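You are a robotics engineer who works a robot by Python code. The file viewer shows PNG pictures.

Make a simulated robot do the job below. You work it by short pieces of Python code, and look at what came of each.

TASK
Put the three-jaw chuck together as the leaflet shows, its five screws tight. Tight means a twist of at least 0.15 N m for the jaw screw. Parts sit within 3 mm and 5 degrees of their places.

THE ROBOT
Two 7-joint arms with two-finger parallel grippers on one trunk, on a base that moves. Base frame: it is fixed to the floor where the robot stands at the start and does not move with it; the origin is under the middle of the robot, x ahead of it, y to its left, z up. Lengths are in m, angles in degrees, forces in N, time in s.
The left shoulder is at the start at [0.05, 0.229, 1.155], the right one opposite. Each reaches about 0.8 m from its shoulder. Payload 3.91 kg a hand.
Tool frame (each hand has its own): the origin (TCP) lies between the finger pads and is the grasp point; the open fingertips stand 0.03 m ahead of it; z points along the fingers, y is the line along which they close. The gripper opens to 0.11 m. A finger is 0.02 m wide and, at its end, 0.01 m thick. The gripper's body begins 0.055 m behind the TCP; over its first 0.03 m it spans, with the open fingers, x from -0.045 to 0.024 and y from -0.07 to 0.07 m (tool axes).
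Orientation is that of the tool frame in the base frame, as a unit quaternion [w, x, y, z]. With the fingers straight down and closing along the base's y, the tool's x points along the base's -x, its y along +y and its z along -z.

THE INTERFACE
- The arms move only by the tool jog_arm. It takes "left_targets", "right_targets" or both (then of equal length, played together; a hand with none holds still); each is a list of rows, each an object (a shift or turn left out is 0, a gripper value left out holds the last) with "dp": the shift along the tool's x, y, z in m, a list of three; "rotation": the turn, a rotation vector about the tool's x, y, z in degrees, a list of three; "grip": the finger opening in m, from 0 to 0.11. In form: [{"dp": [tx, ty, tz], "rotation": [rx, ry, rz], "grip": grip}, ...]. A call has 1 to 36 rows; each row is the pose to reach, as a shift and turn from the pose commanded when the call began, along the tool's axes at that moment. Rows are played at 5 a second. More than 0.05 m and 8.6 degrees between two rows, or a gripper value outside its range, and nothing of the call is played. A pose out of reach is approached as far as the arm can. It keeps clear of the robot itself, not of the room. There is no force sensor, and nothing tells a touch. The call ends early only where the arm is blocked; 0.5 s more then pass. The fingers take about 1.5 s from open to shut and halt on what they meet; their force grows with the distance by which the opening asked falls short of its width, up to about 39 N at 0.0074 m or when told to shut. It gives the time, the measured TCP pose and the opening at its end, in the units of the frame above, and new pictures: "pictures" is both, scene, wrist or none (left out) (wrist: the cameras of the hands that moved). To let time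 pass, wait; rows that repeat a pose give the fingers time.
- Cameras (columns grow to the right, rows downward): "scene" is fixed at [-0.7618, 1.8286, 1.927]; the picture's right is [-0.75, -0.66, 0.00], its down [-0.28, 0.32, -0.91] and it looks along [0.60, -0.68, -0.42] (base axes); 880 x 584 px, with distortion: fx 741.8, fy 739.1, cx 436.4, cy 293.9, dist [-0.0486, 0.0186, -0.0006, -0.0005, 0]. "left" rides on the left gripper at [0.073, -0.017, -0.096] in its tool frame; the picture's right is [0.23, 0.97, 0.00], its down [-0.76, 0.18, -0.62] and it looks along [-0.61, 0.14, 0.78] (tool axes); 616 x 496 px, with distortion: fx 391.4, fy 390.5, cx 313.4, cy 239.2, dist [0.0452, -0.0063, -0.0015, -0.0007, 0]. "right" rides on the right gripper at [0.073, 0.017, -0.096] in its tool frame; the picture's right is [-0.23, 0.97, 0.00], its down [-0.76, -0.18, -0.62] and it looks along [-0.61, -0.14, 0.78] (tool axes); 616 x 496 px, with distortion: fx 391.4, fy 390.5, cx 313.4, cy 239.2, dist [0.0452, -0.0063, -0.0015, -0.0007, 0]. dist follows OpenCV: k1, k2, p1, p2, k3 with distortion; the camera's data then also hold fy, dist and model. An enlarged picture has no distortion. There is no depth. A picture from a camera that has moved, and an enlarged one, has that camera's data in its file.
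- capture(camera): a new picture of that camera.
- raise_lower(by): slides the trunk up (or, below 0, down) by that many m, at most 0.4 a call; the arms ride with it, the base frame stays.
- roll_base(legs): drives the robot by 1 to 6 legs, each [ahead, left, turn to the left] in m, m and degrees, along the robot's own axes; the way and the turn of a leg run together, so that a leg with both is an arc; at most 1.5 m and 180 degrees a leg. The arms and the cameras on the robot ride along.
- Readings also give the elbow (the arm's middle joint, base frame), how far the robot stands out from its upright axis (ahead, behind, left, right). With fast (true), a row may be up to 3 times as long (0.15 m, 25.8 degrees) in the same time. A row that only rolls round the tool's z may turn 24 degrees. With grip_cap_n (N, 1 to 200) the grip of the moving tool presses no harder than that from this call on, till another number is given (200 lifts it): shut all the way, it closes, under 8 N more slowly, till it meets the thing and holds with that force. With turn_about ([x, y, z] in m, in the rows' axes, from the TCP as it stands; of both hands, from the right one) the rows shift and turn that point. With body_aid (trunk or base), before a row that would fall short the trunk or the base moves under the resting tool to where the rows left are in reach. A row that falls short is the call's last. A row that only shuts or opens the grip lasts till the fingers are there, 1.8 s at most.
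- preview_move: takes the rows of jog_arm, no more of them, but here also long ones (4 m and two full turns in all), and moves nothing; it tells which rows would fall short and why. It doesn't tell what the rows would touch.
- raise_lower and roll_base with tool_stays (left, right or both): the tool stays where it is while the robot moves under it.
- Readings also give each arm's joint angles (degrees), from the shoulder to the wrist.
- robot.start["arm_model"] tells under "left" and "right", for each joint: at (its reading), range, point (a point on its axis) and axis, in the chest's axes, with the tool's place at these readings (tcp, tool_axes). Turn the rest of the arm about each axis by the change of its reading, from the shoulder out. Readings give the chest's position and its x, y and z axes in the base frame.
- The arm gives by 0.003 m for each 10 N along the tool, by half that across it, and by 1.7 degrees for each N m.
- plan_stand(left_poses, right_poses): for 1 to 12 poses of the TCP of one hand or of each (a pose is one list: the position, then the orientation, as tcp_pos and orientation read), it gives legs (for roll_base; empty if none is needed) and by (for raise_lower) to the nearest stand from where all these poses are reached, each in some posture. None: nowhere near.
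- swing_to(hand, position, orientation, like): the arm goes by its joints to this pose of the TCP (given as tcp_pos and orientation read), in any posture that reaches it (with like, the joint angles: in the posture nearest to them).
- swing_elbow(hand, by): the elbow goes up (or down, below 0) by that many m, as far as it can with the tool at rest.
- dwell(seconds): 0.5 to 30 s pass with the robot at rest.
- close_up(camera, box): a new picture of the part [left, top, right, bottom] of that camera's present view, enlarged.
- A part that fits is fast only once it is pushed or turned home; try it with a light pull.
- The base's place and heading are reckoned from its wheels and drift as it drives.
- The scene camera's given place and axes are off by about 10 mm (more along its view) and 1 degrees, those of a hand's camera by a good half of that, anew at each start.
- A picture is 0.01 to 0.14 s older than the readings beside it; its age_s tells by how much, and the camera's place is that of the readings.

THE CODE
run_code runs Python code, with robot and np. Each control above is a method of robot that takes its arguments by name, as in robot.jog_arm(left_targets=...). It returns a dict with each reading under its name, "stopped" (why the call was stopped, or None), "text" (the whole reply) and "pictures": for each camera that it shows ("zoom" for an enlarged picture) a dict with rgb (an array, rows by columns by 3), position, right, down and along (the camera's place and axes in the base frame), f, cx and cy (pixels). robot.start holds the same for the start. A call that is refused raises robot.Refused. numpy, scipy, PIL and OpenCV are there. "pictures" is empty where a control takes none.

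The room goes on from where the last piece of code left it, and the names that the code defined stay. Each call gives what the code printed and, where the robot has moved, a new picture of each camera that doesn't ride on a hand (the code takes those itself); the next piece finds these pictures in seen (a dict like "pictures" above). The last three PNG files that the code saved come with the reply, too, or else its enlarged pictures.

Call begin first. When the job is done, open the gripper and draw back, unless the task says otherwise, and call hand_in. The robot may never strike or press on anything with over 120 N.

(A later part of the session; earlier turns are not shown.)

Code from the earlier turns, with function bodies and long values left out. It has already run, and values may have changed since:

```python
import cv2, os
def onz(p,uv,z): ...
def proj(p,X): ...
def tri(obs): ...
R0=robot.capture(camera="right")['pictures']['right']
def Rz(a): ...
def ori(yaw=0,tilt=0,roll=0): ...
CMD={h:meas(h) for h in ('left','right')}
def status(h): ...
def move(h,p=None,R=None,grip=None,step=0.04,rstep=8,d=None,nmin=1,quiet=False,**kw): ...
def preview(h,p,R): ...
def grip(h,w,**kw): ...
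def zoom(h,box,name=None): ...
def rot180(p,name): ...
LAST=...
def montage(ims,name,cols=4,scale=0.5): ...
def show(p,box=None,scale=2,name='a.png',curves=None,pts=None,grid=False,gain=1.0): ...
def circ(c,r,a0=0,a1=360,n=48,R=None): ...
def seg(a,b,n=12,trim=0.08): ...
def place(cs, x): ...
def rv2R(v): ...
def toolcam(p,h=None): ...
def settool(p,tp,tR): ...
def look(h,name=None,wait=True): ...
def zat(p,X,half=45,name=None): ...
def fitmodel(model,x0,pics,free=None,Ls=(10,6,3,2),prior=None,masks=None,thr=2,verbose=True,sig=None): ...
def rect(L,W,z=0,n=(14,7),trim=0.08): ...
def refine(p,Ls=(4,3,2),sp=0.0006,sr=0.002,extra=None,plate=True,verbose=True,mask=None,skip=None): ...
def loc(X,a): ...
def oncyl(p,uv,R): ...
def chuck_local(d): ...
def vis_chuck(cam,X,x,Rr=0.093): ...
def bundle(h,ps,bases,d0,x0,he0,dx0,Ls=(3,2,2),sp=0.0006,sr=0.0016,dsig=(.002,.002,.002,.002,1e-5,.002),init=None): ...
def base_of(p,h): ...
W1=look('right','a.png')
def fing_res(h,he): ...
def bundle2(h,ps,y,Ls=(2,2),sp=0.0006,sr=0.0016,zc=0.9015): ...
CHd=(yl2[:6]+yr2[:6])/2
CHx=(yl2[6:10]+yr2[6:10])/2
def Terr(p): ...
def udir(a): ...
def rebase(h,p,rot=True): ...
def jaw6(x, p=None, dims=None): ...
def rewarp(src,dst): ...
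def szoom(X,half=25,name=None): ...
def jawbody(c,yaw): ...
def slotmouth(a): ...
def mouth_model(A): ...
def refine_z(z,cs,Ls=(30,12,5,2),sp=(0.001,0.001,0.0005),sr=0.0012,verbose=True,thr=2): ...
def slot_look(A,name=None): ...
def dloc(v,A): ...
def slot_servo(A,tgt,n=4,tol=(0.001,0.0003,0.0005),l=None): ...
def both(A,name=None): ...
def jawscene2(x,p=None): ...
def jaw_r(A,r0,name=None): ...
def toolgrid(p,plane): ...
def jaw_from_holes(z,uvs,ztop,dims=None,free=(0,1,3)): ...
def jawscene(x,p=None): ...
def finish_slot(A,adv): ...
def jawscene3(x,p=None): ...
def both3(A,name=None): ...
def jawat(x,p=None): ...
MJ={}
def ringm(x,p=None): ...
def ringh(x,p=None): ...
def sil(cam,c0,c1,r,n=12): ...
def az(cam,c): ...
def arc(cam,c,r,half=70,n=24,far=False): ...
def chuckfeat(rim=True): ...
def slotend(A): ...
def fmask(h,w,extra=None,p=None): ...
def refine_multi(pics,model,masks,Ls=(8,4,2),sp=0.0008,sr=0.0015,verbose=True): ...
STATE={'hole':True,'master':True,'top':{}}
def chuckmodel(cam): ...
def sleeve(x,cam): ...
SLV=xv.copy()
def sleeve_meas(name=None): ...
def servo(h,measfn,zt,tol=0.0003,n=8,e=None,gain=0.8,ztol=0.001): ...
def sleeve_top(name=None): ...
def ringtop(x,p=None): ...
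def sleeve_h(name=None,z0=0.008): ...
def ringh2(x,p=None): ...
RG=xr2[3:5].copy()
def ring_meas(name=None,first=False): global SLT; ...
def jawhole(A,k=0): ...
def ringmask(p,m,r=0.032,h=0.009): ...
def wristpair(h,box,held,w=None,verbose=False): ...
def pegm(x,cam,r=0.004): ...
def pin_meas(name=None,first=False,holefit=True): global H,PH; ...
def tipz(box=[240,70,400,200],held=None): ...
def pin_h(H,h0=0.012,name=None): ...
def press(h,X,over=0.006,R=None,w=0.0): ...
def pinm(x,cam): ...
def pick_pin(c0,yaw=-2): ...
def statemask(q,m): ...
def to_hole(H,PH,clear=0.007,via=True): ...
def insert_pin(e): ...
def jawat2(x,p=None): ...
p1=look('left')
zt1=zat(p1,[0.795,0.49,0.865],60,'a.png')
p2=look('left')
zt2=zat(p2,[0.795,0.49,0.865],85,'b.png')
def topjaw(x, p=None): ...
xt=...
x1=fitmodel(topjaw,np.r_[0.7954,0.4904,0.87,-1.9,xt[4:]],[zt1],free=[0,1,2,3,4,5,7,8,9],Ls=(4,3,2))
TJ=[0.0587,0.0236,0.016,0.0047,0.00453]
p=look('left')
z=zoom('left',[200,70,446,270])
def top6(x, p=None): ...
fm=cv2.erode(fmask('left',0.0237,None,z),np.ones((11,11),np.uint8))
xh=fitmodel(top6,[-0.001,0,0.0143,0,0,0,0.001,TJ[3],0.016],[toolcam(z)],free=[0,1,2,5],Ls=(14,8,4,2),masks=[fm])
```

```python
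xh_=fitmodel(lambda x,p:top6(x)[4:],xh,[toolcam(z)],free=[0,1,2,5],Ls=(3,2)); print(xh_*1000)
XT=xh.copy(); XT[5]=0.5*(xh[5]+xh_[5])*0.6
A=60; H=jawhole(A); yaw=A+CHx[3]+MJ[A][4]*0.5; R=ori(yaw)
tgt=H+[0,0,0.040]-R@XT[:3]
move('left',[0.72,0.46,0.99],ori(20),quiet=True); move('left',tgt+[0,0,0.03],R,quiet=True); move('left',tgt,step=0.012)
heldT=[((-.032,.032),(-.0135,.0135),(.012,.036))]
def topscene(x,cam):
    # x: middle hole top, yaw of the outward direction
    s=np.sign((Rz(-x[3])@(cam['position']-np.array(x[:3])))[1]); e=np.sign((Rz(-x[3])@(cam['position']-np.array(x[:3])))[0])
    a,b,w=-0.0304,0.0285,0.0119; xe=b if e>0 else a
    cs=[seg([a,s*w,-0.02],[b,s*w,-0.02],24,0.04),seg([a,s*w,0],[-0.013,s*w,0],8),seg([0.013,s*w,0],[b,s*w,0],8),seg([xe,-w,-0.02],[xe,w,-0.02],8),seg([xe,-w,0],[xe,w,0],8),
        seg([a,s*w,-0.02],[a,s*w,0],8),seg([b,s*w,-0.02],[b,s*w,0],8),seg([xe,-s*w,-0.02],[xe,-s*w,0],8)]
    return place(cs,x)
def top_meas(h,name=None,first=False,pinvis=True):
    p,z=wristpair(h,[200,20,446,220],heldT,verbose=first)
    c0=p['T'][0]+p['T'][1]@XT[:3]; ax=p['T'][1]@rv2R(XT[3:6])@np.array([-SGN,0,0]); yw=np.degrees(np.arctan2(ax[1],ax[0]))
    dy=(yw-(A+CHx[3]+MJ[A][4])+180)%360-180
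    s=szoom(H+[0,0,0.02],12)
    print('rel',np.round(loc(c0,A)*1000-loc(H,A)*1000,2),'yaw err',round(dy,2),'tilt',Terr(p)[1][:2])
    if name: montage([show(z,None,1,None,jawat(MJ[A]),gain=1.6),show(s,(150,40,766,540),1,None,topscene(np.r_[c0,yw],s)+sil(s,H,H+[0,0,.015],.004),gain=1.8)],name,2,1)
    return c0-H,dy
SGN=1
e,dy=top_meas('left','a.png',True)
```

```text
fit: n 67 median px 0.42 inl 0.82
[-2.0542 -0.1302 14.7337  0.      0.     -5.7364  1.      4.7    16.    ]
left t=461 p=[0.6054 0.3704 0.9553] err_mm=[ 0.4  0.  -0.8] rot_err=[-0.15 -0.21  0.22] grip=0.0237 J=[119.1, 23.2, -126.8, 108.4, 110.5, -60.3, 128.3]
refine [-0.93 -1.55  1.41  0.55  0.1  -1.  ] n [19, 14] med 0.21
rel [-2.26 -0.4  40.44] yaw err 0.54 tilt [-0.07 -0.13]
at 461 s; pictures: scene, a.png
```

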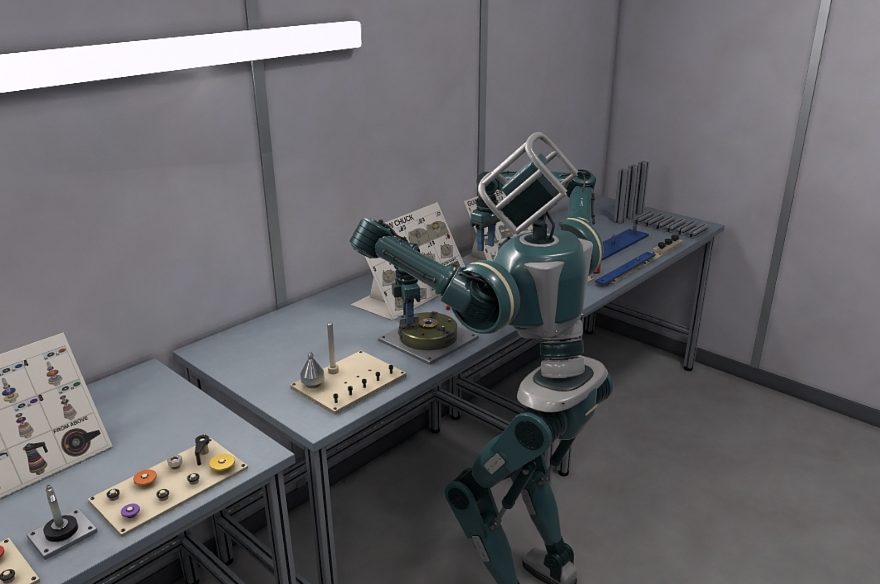

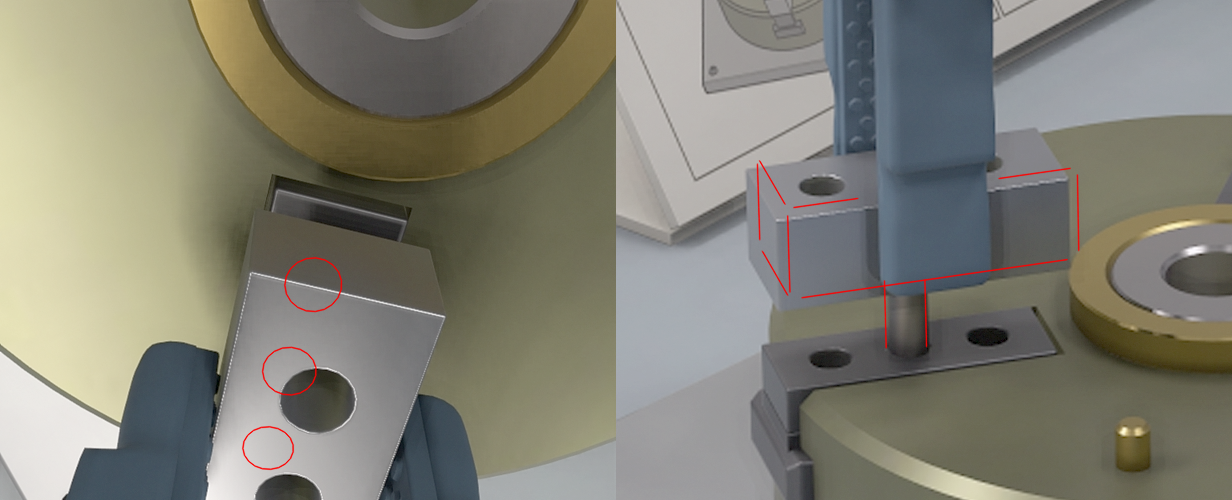

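```python
s=szoom(CHx[:3]+[0,0,0.008],12)
RC=fitmodel(lambda x,c:[circ(x[:3],RG[0],-170,130,60),circ(x[:3],RG[1],n=60)],CHx[:3]+[0,0,0.0079],[s],free=[0,1],Ls=(4,2)); print((RC-CHx[:3])*1000)
SC=fitmodel(lambda x,c:[circ(x[:3],SLV[6],n=60)],CHx[:3]+[0,0,0.0078],[s],free=[0,1],Ls=(4,2)); print((SC-CHx[:3])*1000)
SC=0.5*(SC+CHx[:3]+[-0.00017,0.00029,0.0078])
STATE['ring']=True
def chuckmodel(cam):
    cs=place(chuck_local(CHd),CHx); ok=vis_chuck(cam,np.vstack(cs),CHx)
    ok[:130]=False
    ex=[]
    for A in (60,180,-60):
        if A not in STATE['top']: ex+=jawat2(MJ[A])+slotend(A)
        else:
            x=STATE['top'][A]; ex+=place([seg([-0.029,s*0.0118,0],[0.027,s*0.0118,0],14) for s in (1,-1)]+[seg([-0.0304,-.011,0],[-0.0304,.011,0],7),seg([0.0284,-.011,0],[0.0284,.011,0],7)],x)
    if STATE.get('ring'): ex+=[circ(RC,RG[0],n=50),circ(RC,RG[1],n=40),circ(SC,SLV[6],n=30)]
    return cs+ex,np.r_[ok,np.ones(sum(len(c) for c in ex),bool)]
def statemask(q,m):
    for A_ in STATE.get('pins',{}):
        if A_ in STATE['top']: continue
        c=jawhole(A_); P=np.vstack([circ(c,.0052,n=16),circ(c+[0,0,0.017],.0052,n=16)]); uv=np.clip(proj(q,P),-3000,3000).astype(np.int32)
        cv2.fillConvexPoly(m,cv2.convexHull(uv),1)
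    return m
def top_meas(h,name=None,first=False):
    global XT
    p,z=wristpair(h,[200,20,446,220],heldT,verbose=first)
    c0=p['T'][0]+p['T'][1]@XT[:3]; ax=p['T'][1]@rv2R(XT[3:6])@np.array([-SGN,0,0]); yw=np.degrees(np.arctan2(ax[1],ax[0]))
    dy=(yw-(A+CHx[3]+MJ[A][4])+180)%360-180
    s=szoom(H+[0,0,0.02],12)
    # slide along the wrist camera's ray until the scene agrees, with a little freedom besides
    v=c0-p['position']; v/=np.linalg.norm(v)
    m=lambda x,cam: topscene(np.r_[c0+x[0]*v+x[1:4],yw],cam)
    x=fitmodel(m,[0,0,0,0],[s],Ls=(14,8,4,2),prior=[.002,.0001,.0001,.0001],verbose=first); c1=c0+x[0]*v+x[1:4]
    print('rel',np.round(loc(c1,A)*1000-loc(H,A)*1000,2),'wrist',np.round(loc(c0,A)*1000-loc(H,A)*1000,2),'yaw err',round(dy,2),'tilt',Terr(p)[1][:2],np.round(x*1000,2))
    if name: montage([show(z,None,1,None,chuckmodel(z)[0][20:],gain=1.6),show(s,(150,40,766,540),1,None,m(x,s)+sil(s,H,H+[0,0,.015],.004),gain=1.8)],name,2,1)
    return c1-H,dy
e,dy=top_meas('left','a.png',True)
```

```text
fit: n 110 median px 0.29 inl 0.96
[-0.2799 -0.5581  7.9   ]
fit: n 53 median px 0.14 inl 0.98
[-0.231  -0.4507  7.8   ]
refine [ 0.85  0.44 -1.05  0.73  0.97  0.91] n [71, 53] med 0.21
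fit: n 75 median px 0.31 inl 0.87
rel [ 0.11 -0.39 38.03] wrist [ 0.4  -0.81 38.02] yaw err 0.65 tilt [-0.07 -0.08] [-0.02 -0.51 -0.   -0.  ]
at 462 s; pictures: scene, a.png
```

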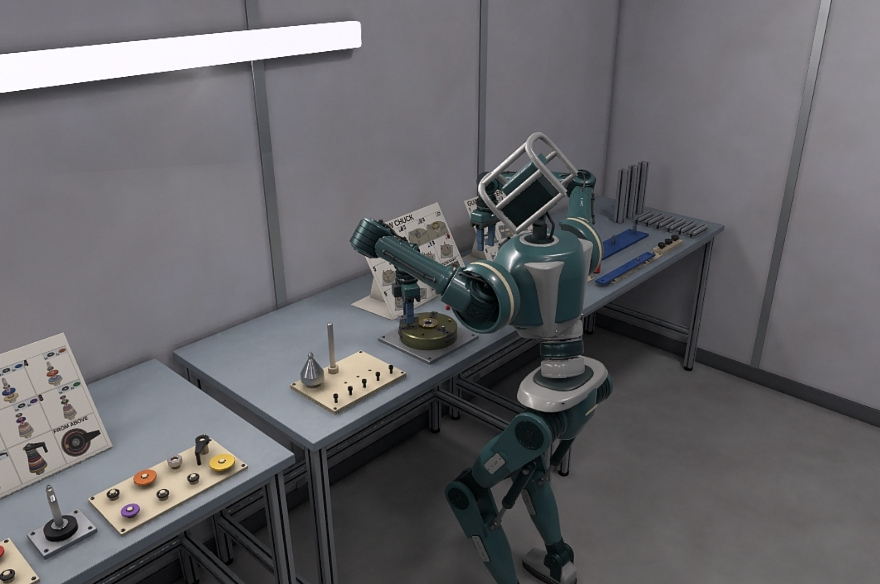

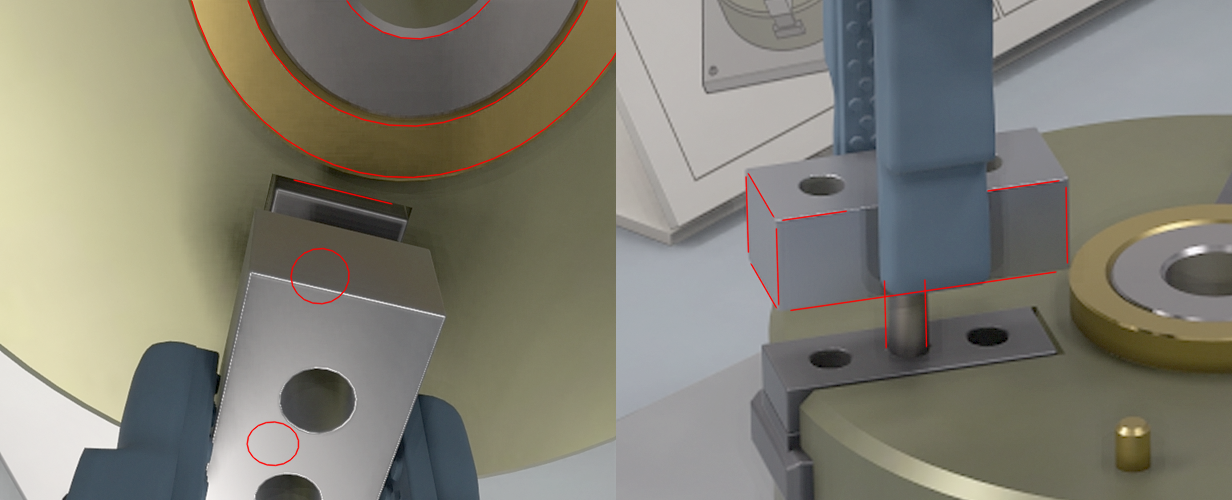

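```python
move('left',d=dloc([-0.0002,0.0005,0],A),R=Rz(-0.45)@CMD['left'][1],quiet=True)
e,dy=top_meas('left')
if np.hypot(*e[:2])>0.0008:
    move('left',d=[-e[0]*0.7,-e[1]*0.7,0],quiet=True); e,dy=top_meas('left')
move('left',d=[0,0,-0.007],step=0.002,quiet=True)
e,dy=top_meas('left','a.png')
```

```text
rel [-0.48  0.77 38.48] wrist [-0.19  0.39 38.43] yaw err 0.2 tilt [ 0.04 -0.12] [-0.08 -0.46 -0.   -0.  ]
rel [ 0.63  0.37 37.77] wrist [ 0.95  0.   37.68] yaw err 0.14 tilt [-0.04 -0.09] [-0.12 -0.46 -0.   -0.  ]
rel [ 0.38  1.21 31.41] wrist [ 0.66  0.88 31.34] yaw err 0.16 tilt [ 0.01 -0.12] [-0.09 -0.41 -0.   -0.  ]
at 466 s; pictures: scene, a.png
```

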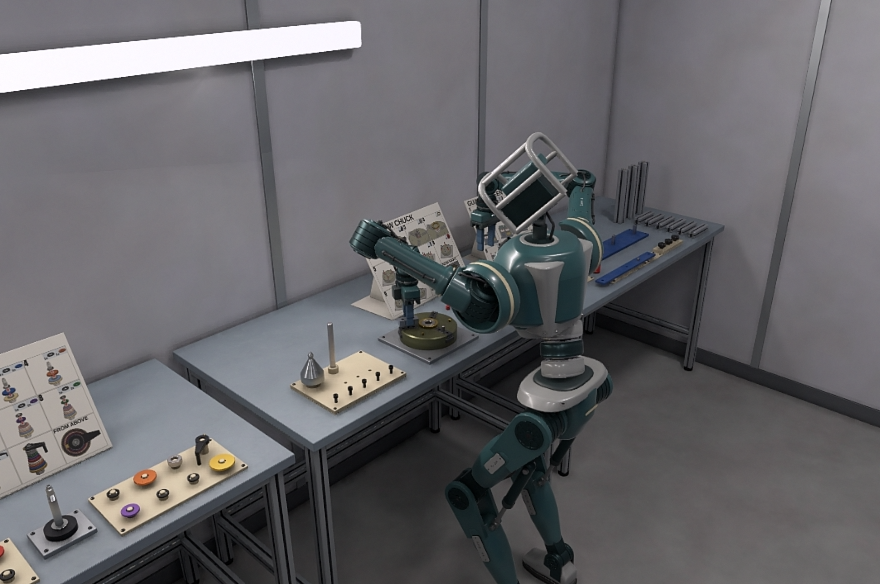

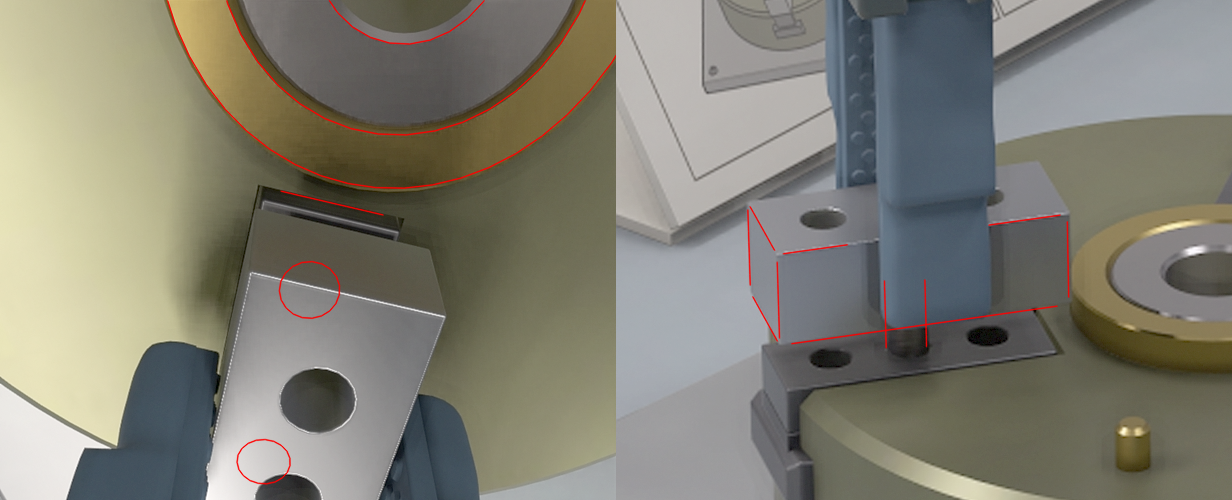

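```python
move('left',d=dloc([-0.0005,-0.0008,-0.008],A),step=0.002,quiet=True)
e,dy=top_meas('left')
move('left',d=[-e[0]*0.6,-e[1]*0.6,0.019-e[2]],step=0.002,quiet=True)
e,dy=top_meas('left')
grip('left',0.034,quiet=True); move('left',d=[0,0,0.05],step=0.012,quiet=True)
def top_check(h,A,name='a.png',big=False):
    p=look(h); c=jawhole(A)+[0,0,0.020]; z=zat(p,c,85)
    STATE['top'][A]=np.r_[c,A+CHx[3]+MJ[A][4]]
    w=LAST[h+'_grip_width']
    def mdl(cam):
        sv=STATE['top'].pop(A); sv2=MJ[A]; cs,ok=chuckmodel(cam); STATE['top'][A]=sv; return cs,ok
    P=np.array([[a,b,z_] for a in (-.032,.03) for b in (-.0135,.0135) for z_ in (0.001,-.02)]); P=place([P],STATE['top'][A])[0]
    ms=[]
    for q in (p,z):
        m=statemask(q,fmask(h,w,None,q)); cv2.fillConvexPoly(m,cv2.convexHull(proj(q,P).astype(np.int32)),1); ms.append(m)
    refine_multi([p,z],mdl,ms)
    def tm(x,cam):
        if cam.get('hand')=='scene': return topscene(x,cam)
        return place([circ([0.016,0,0],TJ[3],n=24),circ([0,0,0],TJ[4],n=24),circ([-BIGD,0,0],BIGR,n=24) if big else circ([-0.016,0,0],TJ[3],n=24)]+[c_+[-0.001,0,0] for c_ in rect(TJ[0],TJ[1])],x)
    s=szoom(c,12)
    x=fitmodel(tm,STATE['top'][A],[z,s],Ls=(8,4,2),masks=[fmask(h,w,None,z),None]); STATE['top'][A]=x
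    print('top jaw',A,np.round((loc(x[:3],A)-loc(jawhole(A),A))*1000,2),'yaw vs slot',round(x[3]-A-CHx[3],2),'vs master',round(x[3]-A-CHx[3]-MJ[A][4],2))
    montage([show(z,None,1,None,tm(x,z),gain=1.5),show(s,(150,40,766,540),1,None,tm(x,s),gain=1.6)],name,2,1)
    return p
p=top_check('left',60)
```

```text
rel [ 0.21 -0.18 23.15] wrist [ 0.56 -0.43 22.92] yaw err 0.13 tilt [-0.01 -0.11] [-0.29 -0.34 -0.01 -0.  ]
rel [-0.49  0.04 20.14] wrist [-0.25 -0.29 20.11] yaw err 0.12 tilt [ 0.16 -0.25] [-0.04 -0.4  -0.   -0.  ]
refine [ 0.32  0.73 -0.54 -0.15  0.39  0.7 ] n [73, 10] med 0.13
fit: n 183 median px 0.37 inl 0.81
top jaw 60 [-0.45 -0.17 20.39] yaw vs slot -0.51 vs master -0.05
at 471 s; pictures: scene, a.png
```

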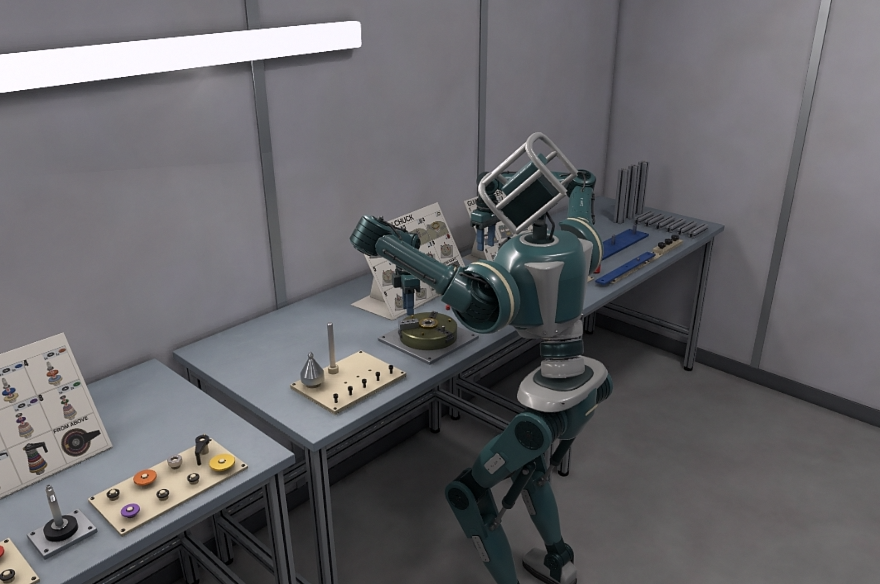

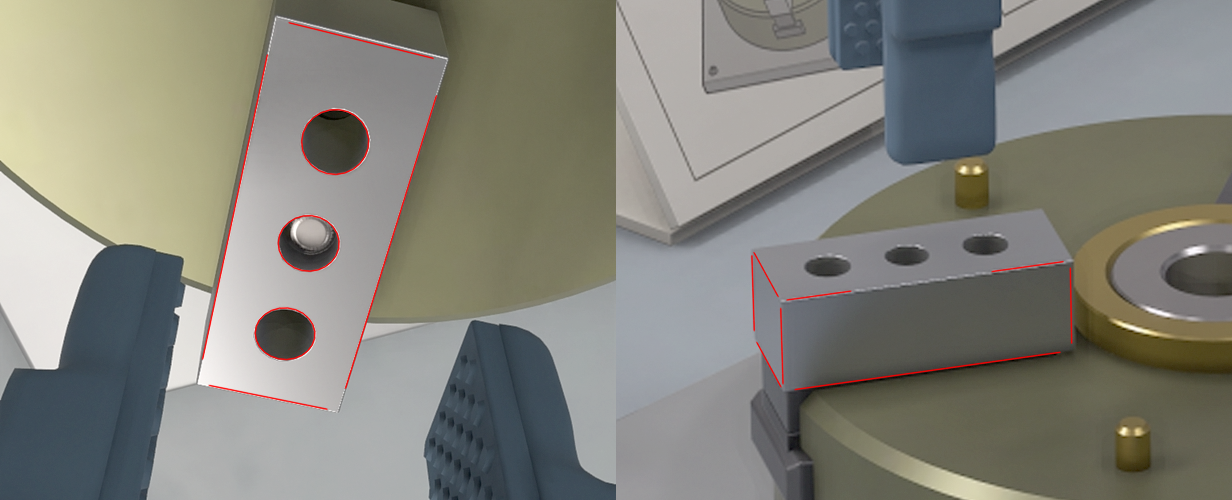

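```python
move('left',d=[0,0,0.03],quiet=True); move('left',[0.66,0.46,1.06],ori(0),quiet=True); move('left',[0.68,0.56,1.10],ori(-40),quiet=True)
print(onz(R0,(197,222),0.87),onz(W1,(253,268),0.87))
move('right',[0.54,-0.10,1.02],ori(60),grip=0.06)
W3=look('right','a.png'); print(LAST['right_elbow'])
move('right',[0.66,-0.14,1.04],ori(-10))
W4=look('right','b.png'); print(LAST['right_elbow'])
```

```text
[ 0.4278 -0.122   0.87  ] [ 0.7493 -0.1812  0.87  ]
right t=478 p=[ 0.5407 -0.0982  1.0204] err_mm=[0.7 1.8 0.4] rot_err=[-0.16  0.04  0.26] grip=0.0598 J=[122.6, 84.3, -113.6, 120.8, 97.1, -96.0, -23.7]
[0.2917, -0.2606, 1.1766]
right t=480 p=[ 0.6597 -0.1393  1.0393] err_mm=[-0.3  0.7 -0.7] rot_err=[-0.23  0.02  0.02] grip=0.0598 J=[121.3, 65.4, -118.8, 89.3, 102.2, -90.4, 31.0]
[0.37, -0.2296, 1.2257]
at 481 s; pictures: scene, a.png, b.png
```

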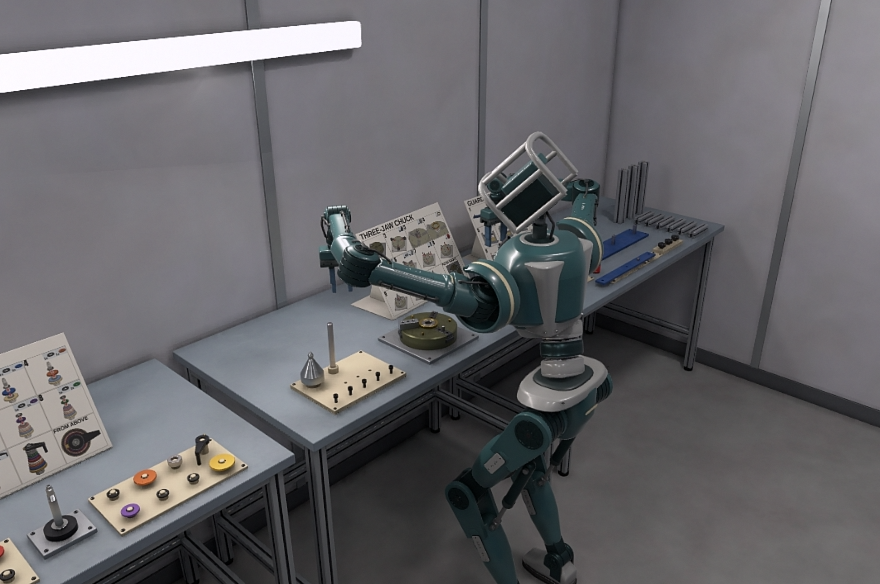

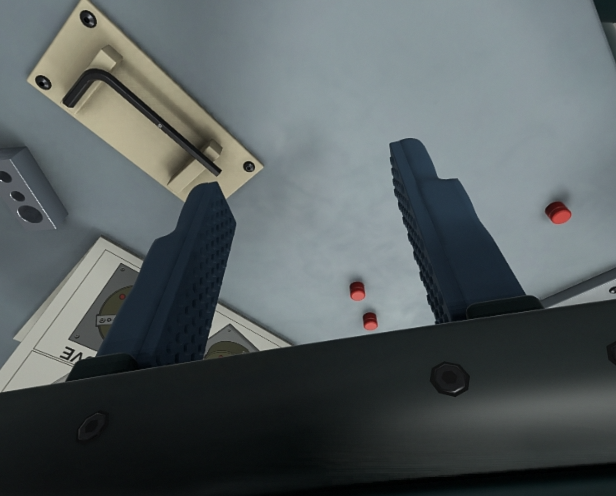

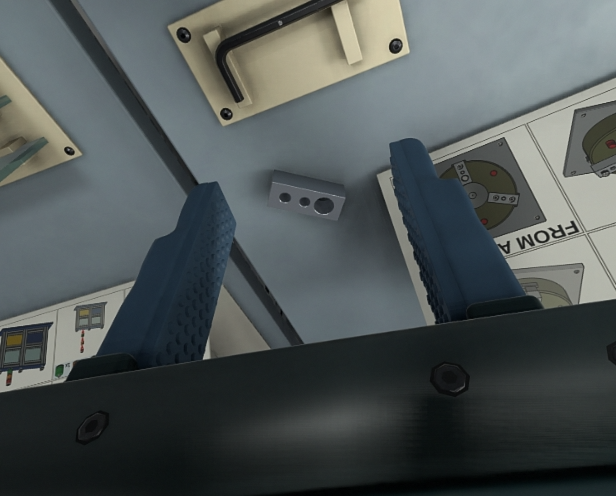

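```python
zb=zat(W4,onz(W4,(305,198),0.87),42,'a.png')
print('B holes',onz(W4,np.array([(285,197),(304,201),(324,206)],float),0.87))
print('leaflet corner',tri([(W3,(101,236)),(W4,(376,173))]))
print('leaflet top right', tri([(W3,(3,385)),(W4,(420,300))]))
for k,(u,v) in dict(s1=((88,18),(184,35)),s2=((43,82),(226,114)),kend=((67,104),(239,100))).items(): print(k,tri([(W3,u),(W4,v)]))
zl=zoom('right',[430,140,540,245]); rot180(zl,'b.png')
```

```text
B holes [[ 0.7394 -0.1955  0.87  ]
 [ 0.7488 -0.1831  0.87  ]
 [ 0.7597 -0.1702  0.87  ]]
leaflet corner (array([ 0.754 , -0.1236,  0.8595]), [0.0008, 0.0008])
leaflet top right (array([ 0.7677, -0.1191,  0.985 ]), [0.0016, 0.0016])
s1 (array([ 0.6131, -0.2068,  0.8548]), [0.0009, 0.0009])
s2 (array([ 0.6669, -0.2087,  0.8563]), [0.0007, 0.0007])
kend (array([ 0.6576, -0.1898,  0.8733]), [0.0009, 0.0009])
at 481 s; pictures: a.png, b.png
```

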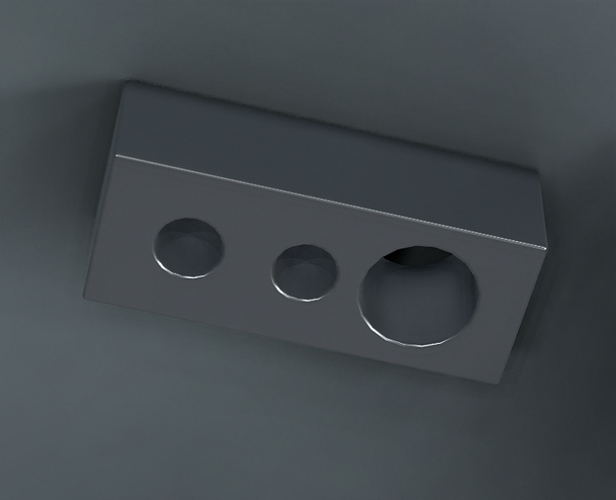

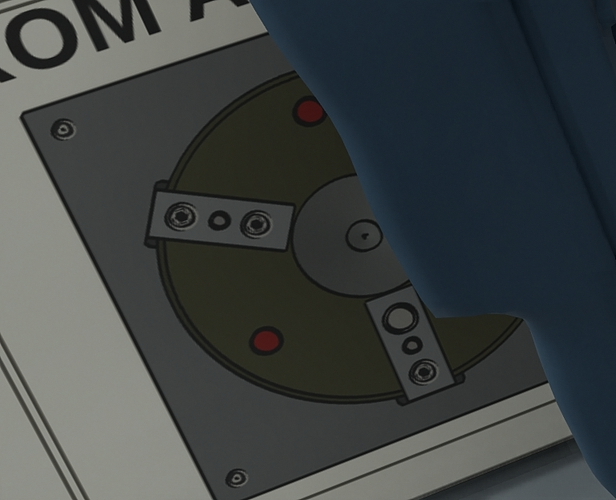

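```python
move('right',[0.70,-0.19,1.0],ori(51.3),grip=0.042,quiet=True)
move('right',[0.7488,-0.1831,0.94],step=0.025)
p=look('right'); z=zat(p,[0.7488,-0.1831,0.865],85)
def topjawB(x,p=None):
    # cx,cy,z,yaw(toward the big hole),big r,big distance,block offset
    return place([c+[x[6],0,0] for c in rect(TJ[0],TJ[1])]+[circ([-0.016,0,0],TJ[3],n=24),circ([0,0,0],TJ[4],n=24),circ([x[5],0,0],x[4],n=36)],x)
xb=fitmodel(topjawB,[0.7488,-0.1831,0.870,51.3,0.0083,0.0166,0.001],[z],free=[0,1,3],Ls=(24,14,8,4)); xb=fitmodel(topjawB,xb,[z],Ls=(4,2),prior=[.01,.01,.002,5,.002,.002,.002]); print(xb[:4],xb[4:]*1000)
show(z,None,1,'a.png',topjawB(xb),gain=1.4); print(LAST['right_elbow'])
```

```text
right t=484 p=[ 0.7504 -0.183   0.9391] err_mm=[ 1.6  0.1 -0.9] rot_err=[-0.1   0.21 -0.22] grip=0.0416 J=[99.6, 50.1, -115.9, 55.8, 105.7, -78.6, -48.0]
fit: n 126 median px 1.44 inl 0.4
fit: n 121 median px 0.3 inl 0.79
[ 0.749  -0.1831  0.8701 52.7321] [ 8.4744 16.3105  1.3594]
[0.4532, -0.1801, 1.1852]
at 484 s; pictures: scene, a.png
```

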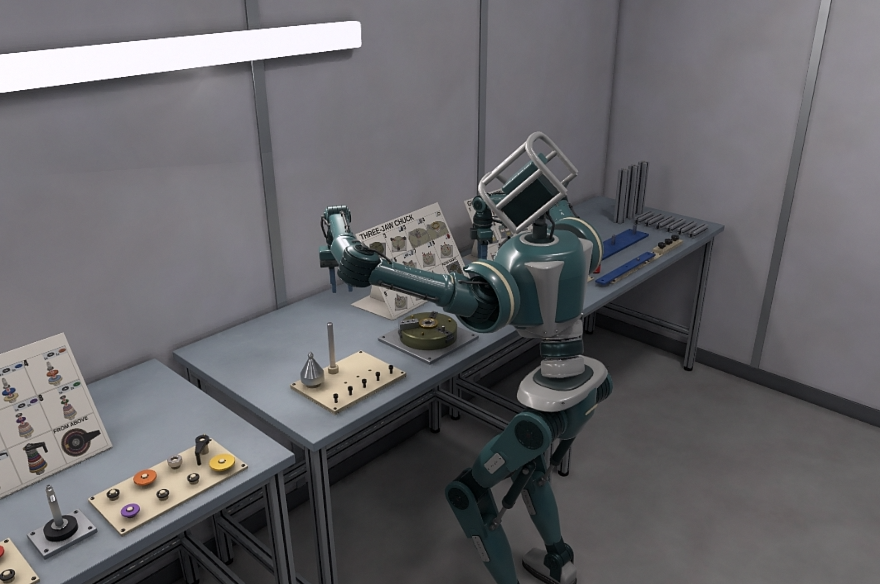

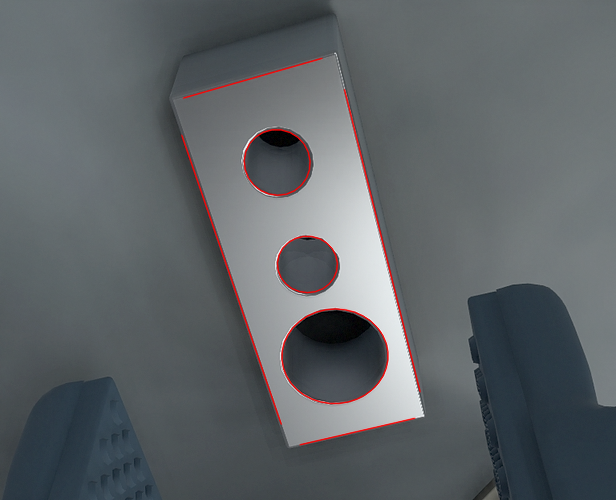

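```python
rebase('right',p)
move('right',[xb[0]+0.0003,xb[1]+0.0004,0.8855],ori(xb[3]),step=0.012)
grip('right',0.0)
move('right',d=[-0.01,-0.005,0.05],step=0.015,quiet=True); move('right',[0.66,-0.15,1.0],quiet=True)
p=look('right'); z=zoom('right',[200,90,446,290]); settool(z,*p['T'])
BIGR=0.0083; BIGD=0.016
def top6B(x,p=None):
    cs=[c+[-0.001,0,0] for c in rect(TJ[0],TJ[1])]+[circ([0.016,0,0],TJ[3],n=24),circ([0,0,0],TJ[4],n=24),circ([-BIGD,0,0],x[6],n=36)]
    R=rv2R(x[3:6]); return [c@R.T+x[:3] for c in cs]
fm=cv2.erode(fmask('right',0.0237,None,z),np.ones((11,11),np.uint8))
xh=fitmodel(top6B,[0,0,0.0143,0,0,0,BIGR],[toolcam(z)],free=[0,1,2,5,6],Ls=(14,8,4,2),masks=[fm]); print(xh*1000)
print(fitmodel(lambda x,p:top6B(x)[4:],xh,[toolcam(z)],free=[0,1,2,5,6],Ls=(3,2))*1000)
show(toolcam(z),None,1.2,'a.png',top6B(xh),gain=1.5)
```

```text
right t=486 p=[ 0.7497 -0.1836  0.8875] err_mm=[ 0.4 -0.9  2. ] rot_err=[-0.21 -0.36  0.4 ] grip=0.0416 J=[95.3, 48.7, -119.7, 54.2, 108.5, -71.2, -51.2]
right t=487 p=[ 0.7495 -0.1828  0.8857] err_mm=[ 0.2 -0.1  0.2] rot_err=[-0.05 -0.15  0.6 ] grip=0.0236 J=[95.2, 48.7, -119.7, 54.3, 108.4, -71.1, -51.1]
fit: n 89 median px 0.42 inl 0.83
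[ 0.7642  0.5762 13.6773  0.      0.     -3.099   8.3589]
fit: n 79 median px 0.29 inl 0.91
[ 0.8496  0.5808 13.509   0.      0.     -2.3382  8.3629]
at 489 s; pictures: scene, a.png
```

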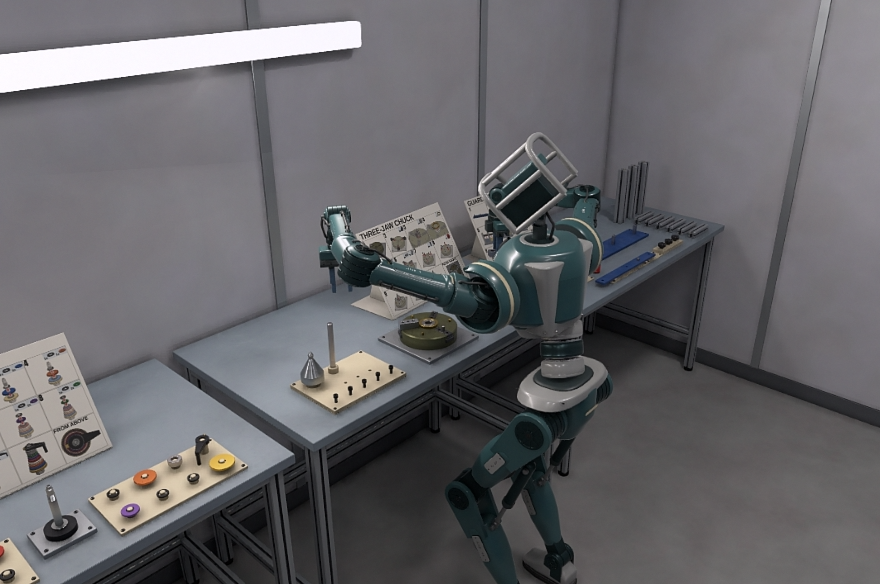

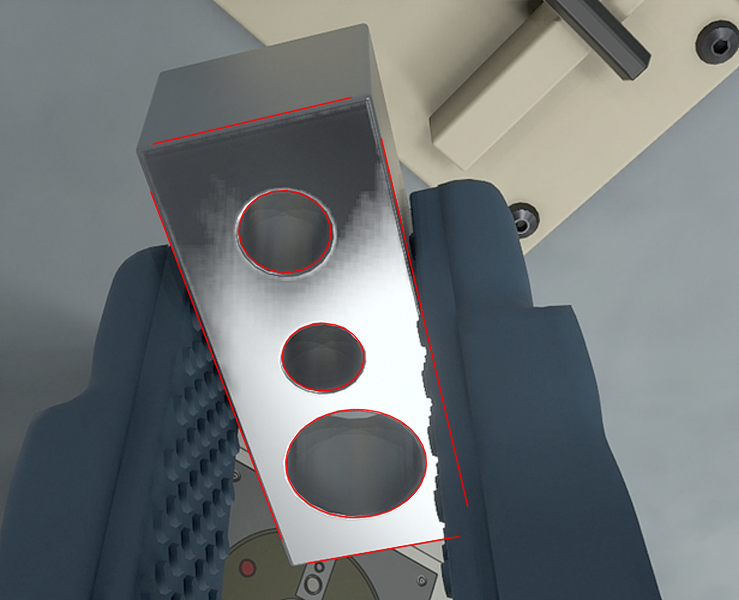

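```python
XT=xh[:6].copy(); SGN=-1; BIGR=xh[6]
A=180; H=jawhole(A); yaw=CHx[3]+MJ[A][4]*0.5; R=ori(yaw)
tgt=H+[0,0,0.041]-R@XT[:3]
move('right',[0.58,0.08,1.01],ori(10),quiet=True); move('right',tgt+[0,0,0.035],R,quiet=True); move('right',tgt,step=0.012)
e,dy=top_meas('right','a.png',True)
```

```text
right t=495 p=[0.5066 0.3189 0.9564] err_mm=[-2.5 -0.9 -0.4] rot_err=[ 0.11 -0.23  0.13] grip=0.0236 J=[111.3, 4.4, -110.1, 110.9, 104.5, -66.1, 102.1]
refine [-0.73 -0.95 -2.01 -0.51  0.43 -0.15] n [102, 7] med 0.16
fit: n 64 median px 0.26 inl 0.94
rel [ 2.12  2.44 37.51] wrist [ 2.98  2.25 38.69] yaw err 0.42 tilt [ 0.1  -0.25] [1.45 0.05 0.01 0.01]
at 495 s; pictures: scene, a.png
```

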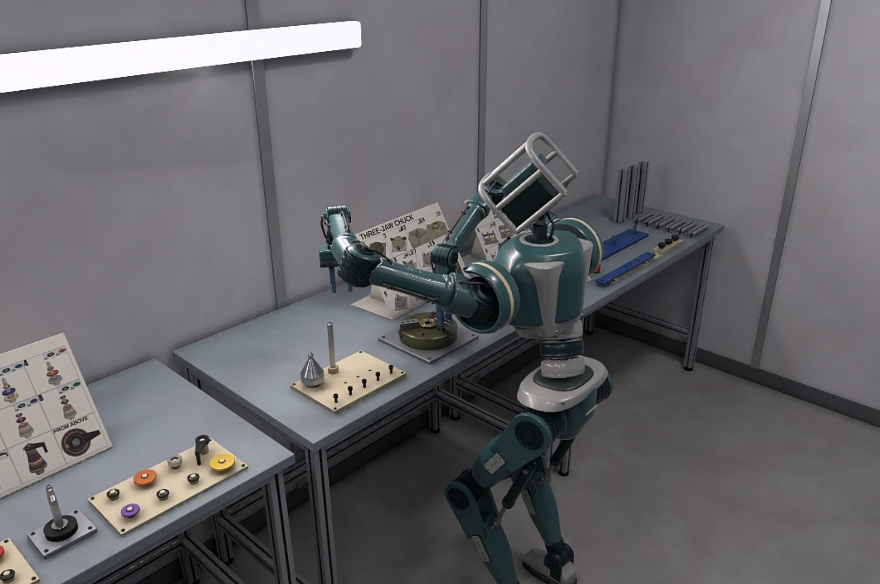

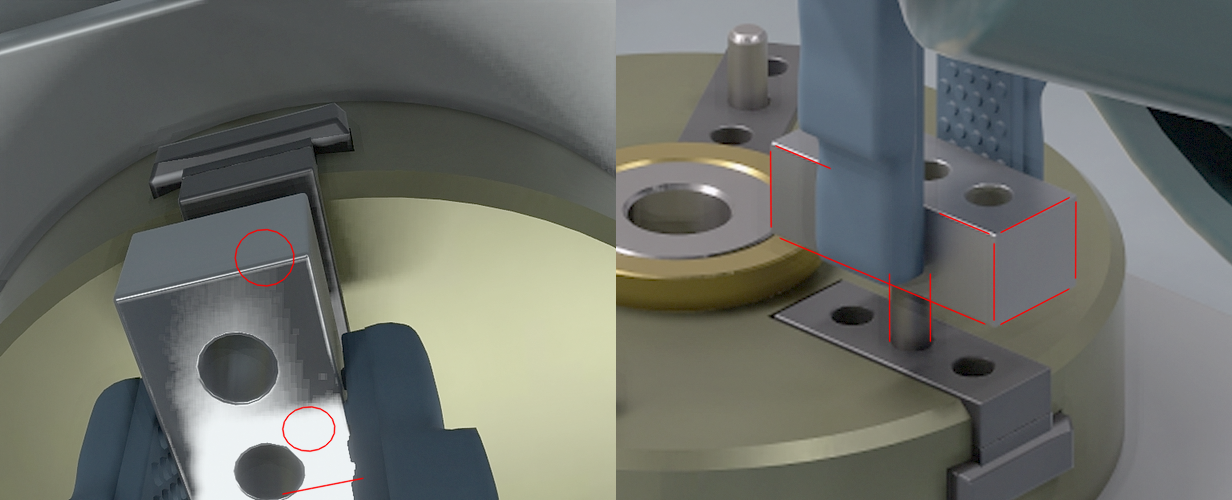

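```python
def put_top(h,e,dy):
    move(h,d=[0,0,0.001],R=Rz(-dy)@CMD[h][1],quiet=True)
    e=servo(h,lambda:top_meas(h)[0],0.0385,e=e+[0,0,0.001],tol=0.0007,n=6)
    move(h,d=[-e[0]*0.5,-e[1]*0.5,0.0315-e[2]],step=0.002,quiet=True)
    e,dy=top_meas(h,'b.png')
    assert e[2]<0.033
    move(h,d=[-e[0]*0.6,-e[1]*0.6,0.023-e[2]],step=0.002,quiet=True)
    e,dy=top_meas(h)
    move(h,d=[-e[0]*0.6,-e[1]*0.6,0.019-e[2]],R=Rz(-dy)@CMD[h][1],step=0.002,quiet=True)
    e,dy=top_meas(h)
    assert e[2]<0.0212
    grip(h,0.034,quiet=True); move(h,d=[0,0,0.05],step=0.012,quiet=True)
put_top('right',e,dy)
p=top_check('right',180,big=True)
```

```text
rel [-0.32  0.38 39.34] wrist [ 0.37  0.19 40.38] yaw err -0.04 tilt [ 0.09 -0.19] [ 1.26 -0.01 -0.   -0.01]
rel [-0.66  0.31 31.74] wrist [ 0.17  0.11 32.96] yaw err -0.07 tilt [ 0.12 -0.18] [1.49 0.01 0.01 0.  ]
rel [-0.23  0.05 22.43] wrist [ 0.51 -0.13 23.51] yaw err -0.05 tilt [ 0.12 -0.12] [1.32 0.02 0.01 0.01]
rel [ 0.21 -0.14 20.86] wrist [ 0.63 -0.24 21.49] yaw err -0.07 tilt [ 0.04 -0.1 ] [0.76 0.01 0.01 0.  ]
refine [-1.   -0.47 -1.09  1.44 -1.27  0.63] n [197, 33] med 0.2
fit: n 181 median px 0.55 inl 0.67
top jaw 180 [-0.21  0.03 20.2 ] yaw vs slot -0.25 vs master -0.13
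at 504 s; pictures: scene, b.png, a.png
```

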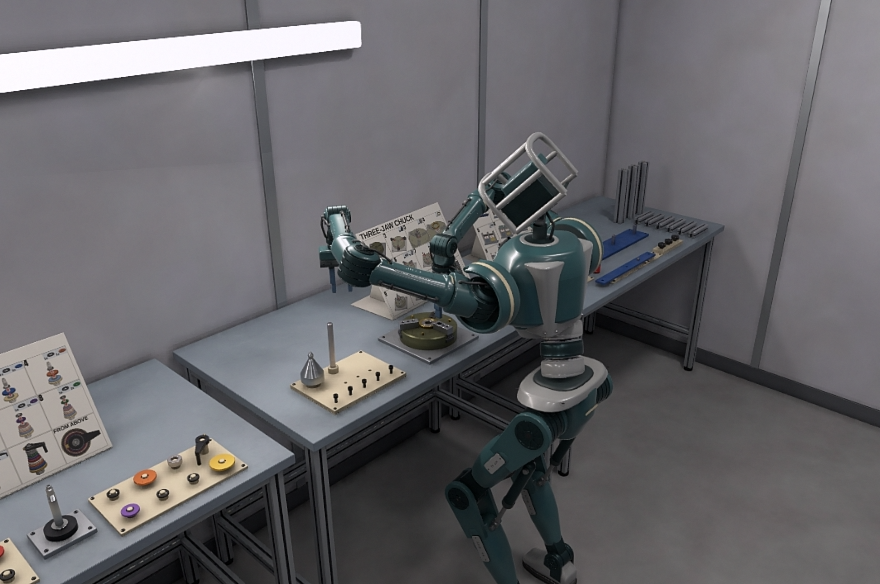

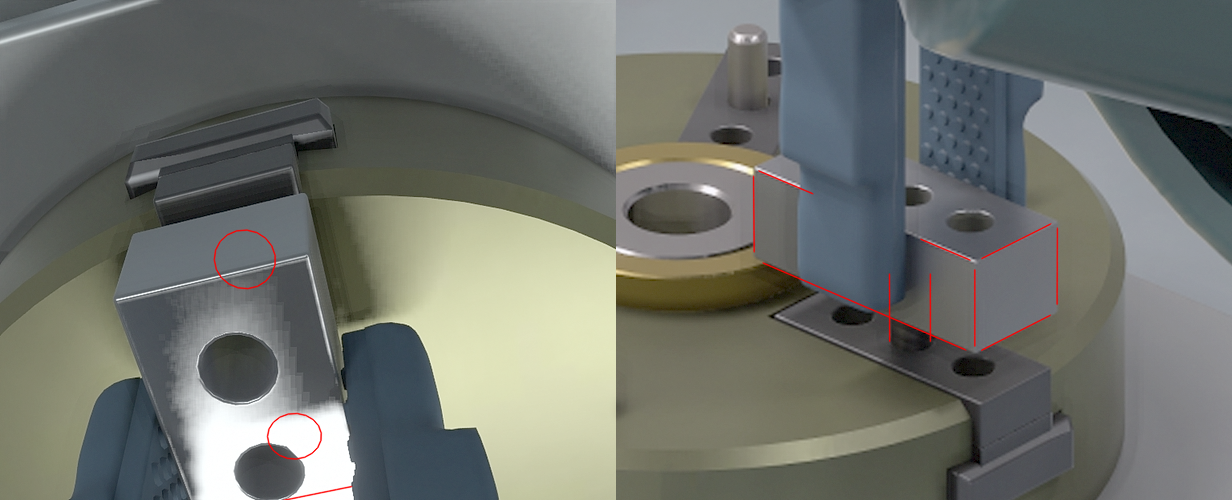

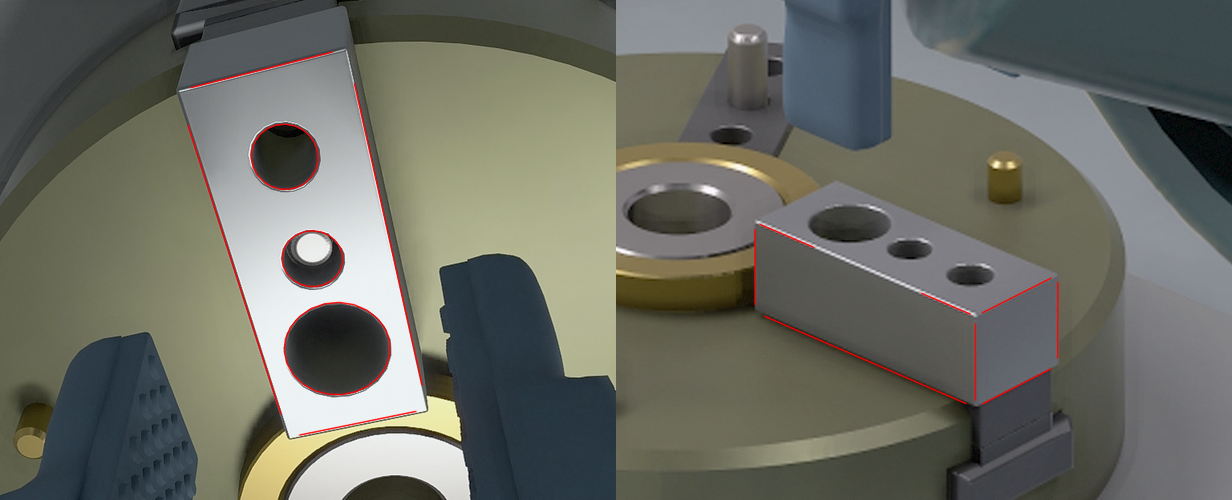

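```python
print(onz(R0,np.array([(181,233),(205,223)],float),0.87))
move('right',[0.54,0.15,1.01],ori(0),quiet=True); move('right',[0.54,-0.03,0.98],ori(60),quiet=True,grip=0.045); print(status('right'),LAST['right_elbow'])
preview('right',[0.44,-0.125,0.95],ori(108))
preview('right',[0.44,-0.125,0.885],ori(108))
preview('right',[0.44,-0.125,0.885],ori(-72))
```

```text
[[ 0.4379 -0.1452  0.87  ]
 [ 0.431  -0.1142  0.87  ]]
right t=507 p=[ 0.5385 -0.0313  0.9796] err_mm=[-1.5 -1.3 -0.4] rot_err=[ 0.07 -0.35  0.1 ] grip=0.0449 J=[116.9, 75.6, -117.0, 127.6, 94.3, -85.2, -9.5] [0.3327, -0.2488, 1.1912]
every row is in reach
every row is in reach
every row is in reach
at 507 s; pictures: scene
```

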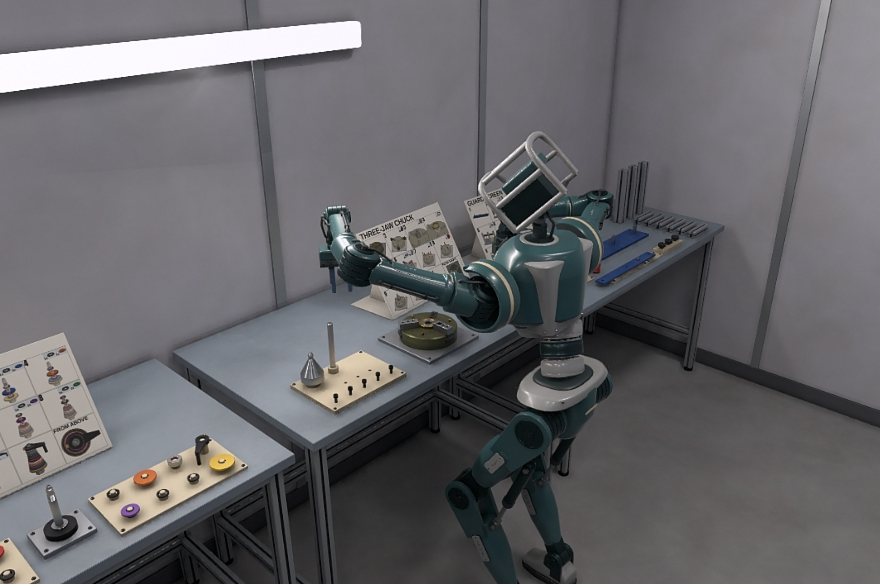

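```python
move('right',[0.48,-0.12,0.96],ori(103),step=0.02)
move('right',[0.437,-0.128,0.94],ori(103),step=0.02)
p=look('right','b.png'); z=zat(p,[0.436,-0.128,0.865],95,'a.png'); print(LAST['right_elbow'])
```

```text
right t=509 p=[ 0.4806 -0.1219  0.9591] err_mm=[ 0.6 -1.9 -0.9] rot_err=[-0.14 -0.18  0.4 ] grip=0.0449 J=[114.8, 100.0, -113.1, 130.9, 87.5, -93.6, -71.3]
right t=510 p=[ 0.4365 -0.1299  0.9384] err_mm=[-0.5 -1.9 -1.6] rot_err=[-0.07 -0.09  0.4 ] grip=0.0449 J=[117.7, 111.6, -118.3, 136.5, 81.5, -95.5, -75.9]
[0.163, -0.2484, 1.1037]
at 511 s; pictures: scene, b.png, a.png
```

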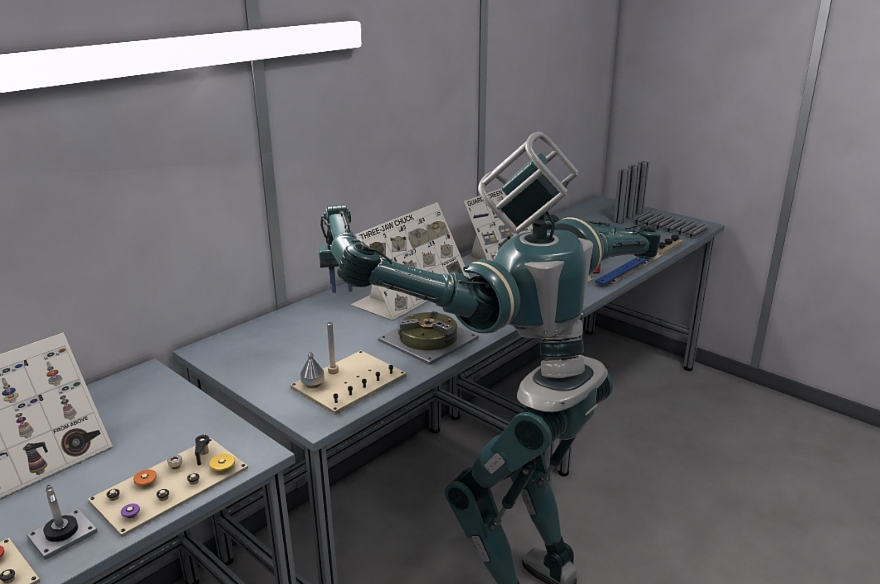

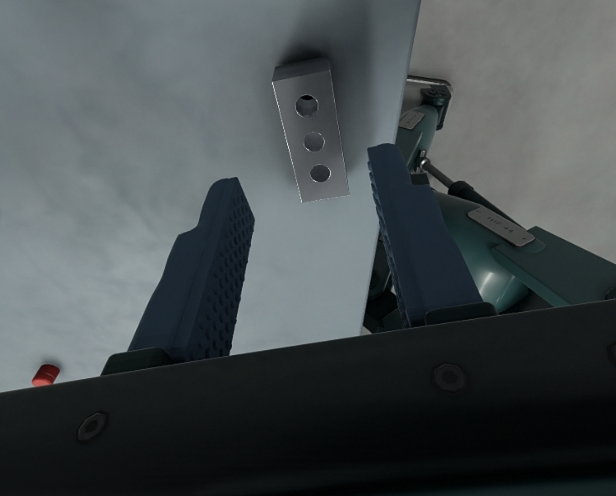

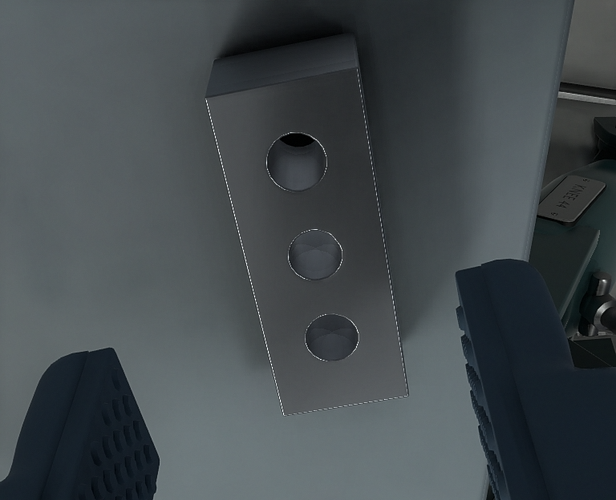

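```python
Hh=onz(z,np.array([(297,161),(315,254),(332,337)],float),0.871); Cn=onz(z,np.array([(206,97),(358,68),(408,396),(284,414)],float),0.871); d=Hh[2]-Hh[0]; yw=np.degrees(np.arctan2(d[1],d[0]))
print(Hh.mean(0),yw,np.linalg.norm(d)/2,'ends',((Cn[:2].mean(0)-Hh.mean(0))@udir(yw))*1000,((Cn[2:].mean(0)-Hh.mean(0))@udir(yw))*1000)
xc=fitmodel(topjaw,list(Hh.mean(0))+[yw]+TJ+[0.001],[z],free=[0,1,2,3,4,5,7,8,9],Ls=(4,3,2),prior=[.01,.01,.003,5,.002,.002,1,.001,.001,.003]); print(xc[:4],xc[4:]*1000)
```

```text
[ 0.4348 -0.1297  0.871 ] 100.37366879061736 0.016007762423376534 ends -28.143304494004806 30.569398473049162
fit: n 123 median px 0.13 inl 0.98
[  0.4349  -0.1296   0.8709 100.4372] [58.533  23.6248 16.      4.6038  4.4071  1.019 ]
at 511 s; pictures: none, as the robot has not moved
```

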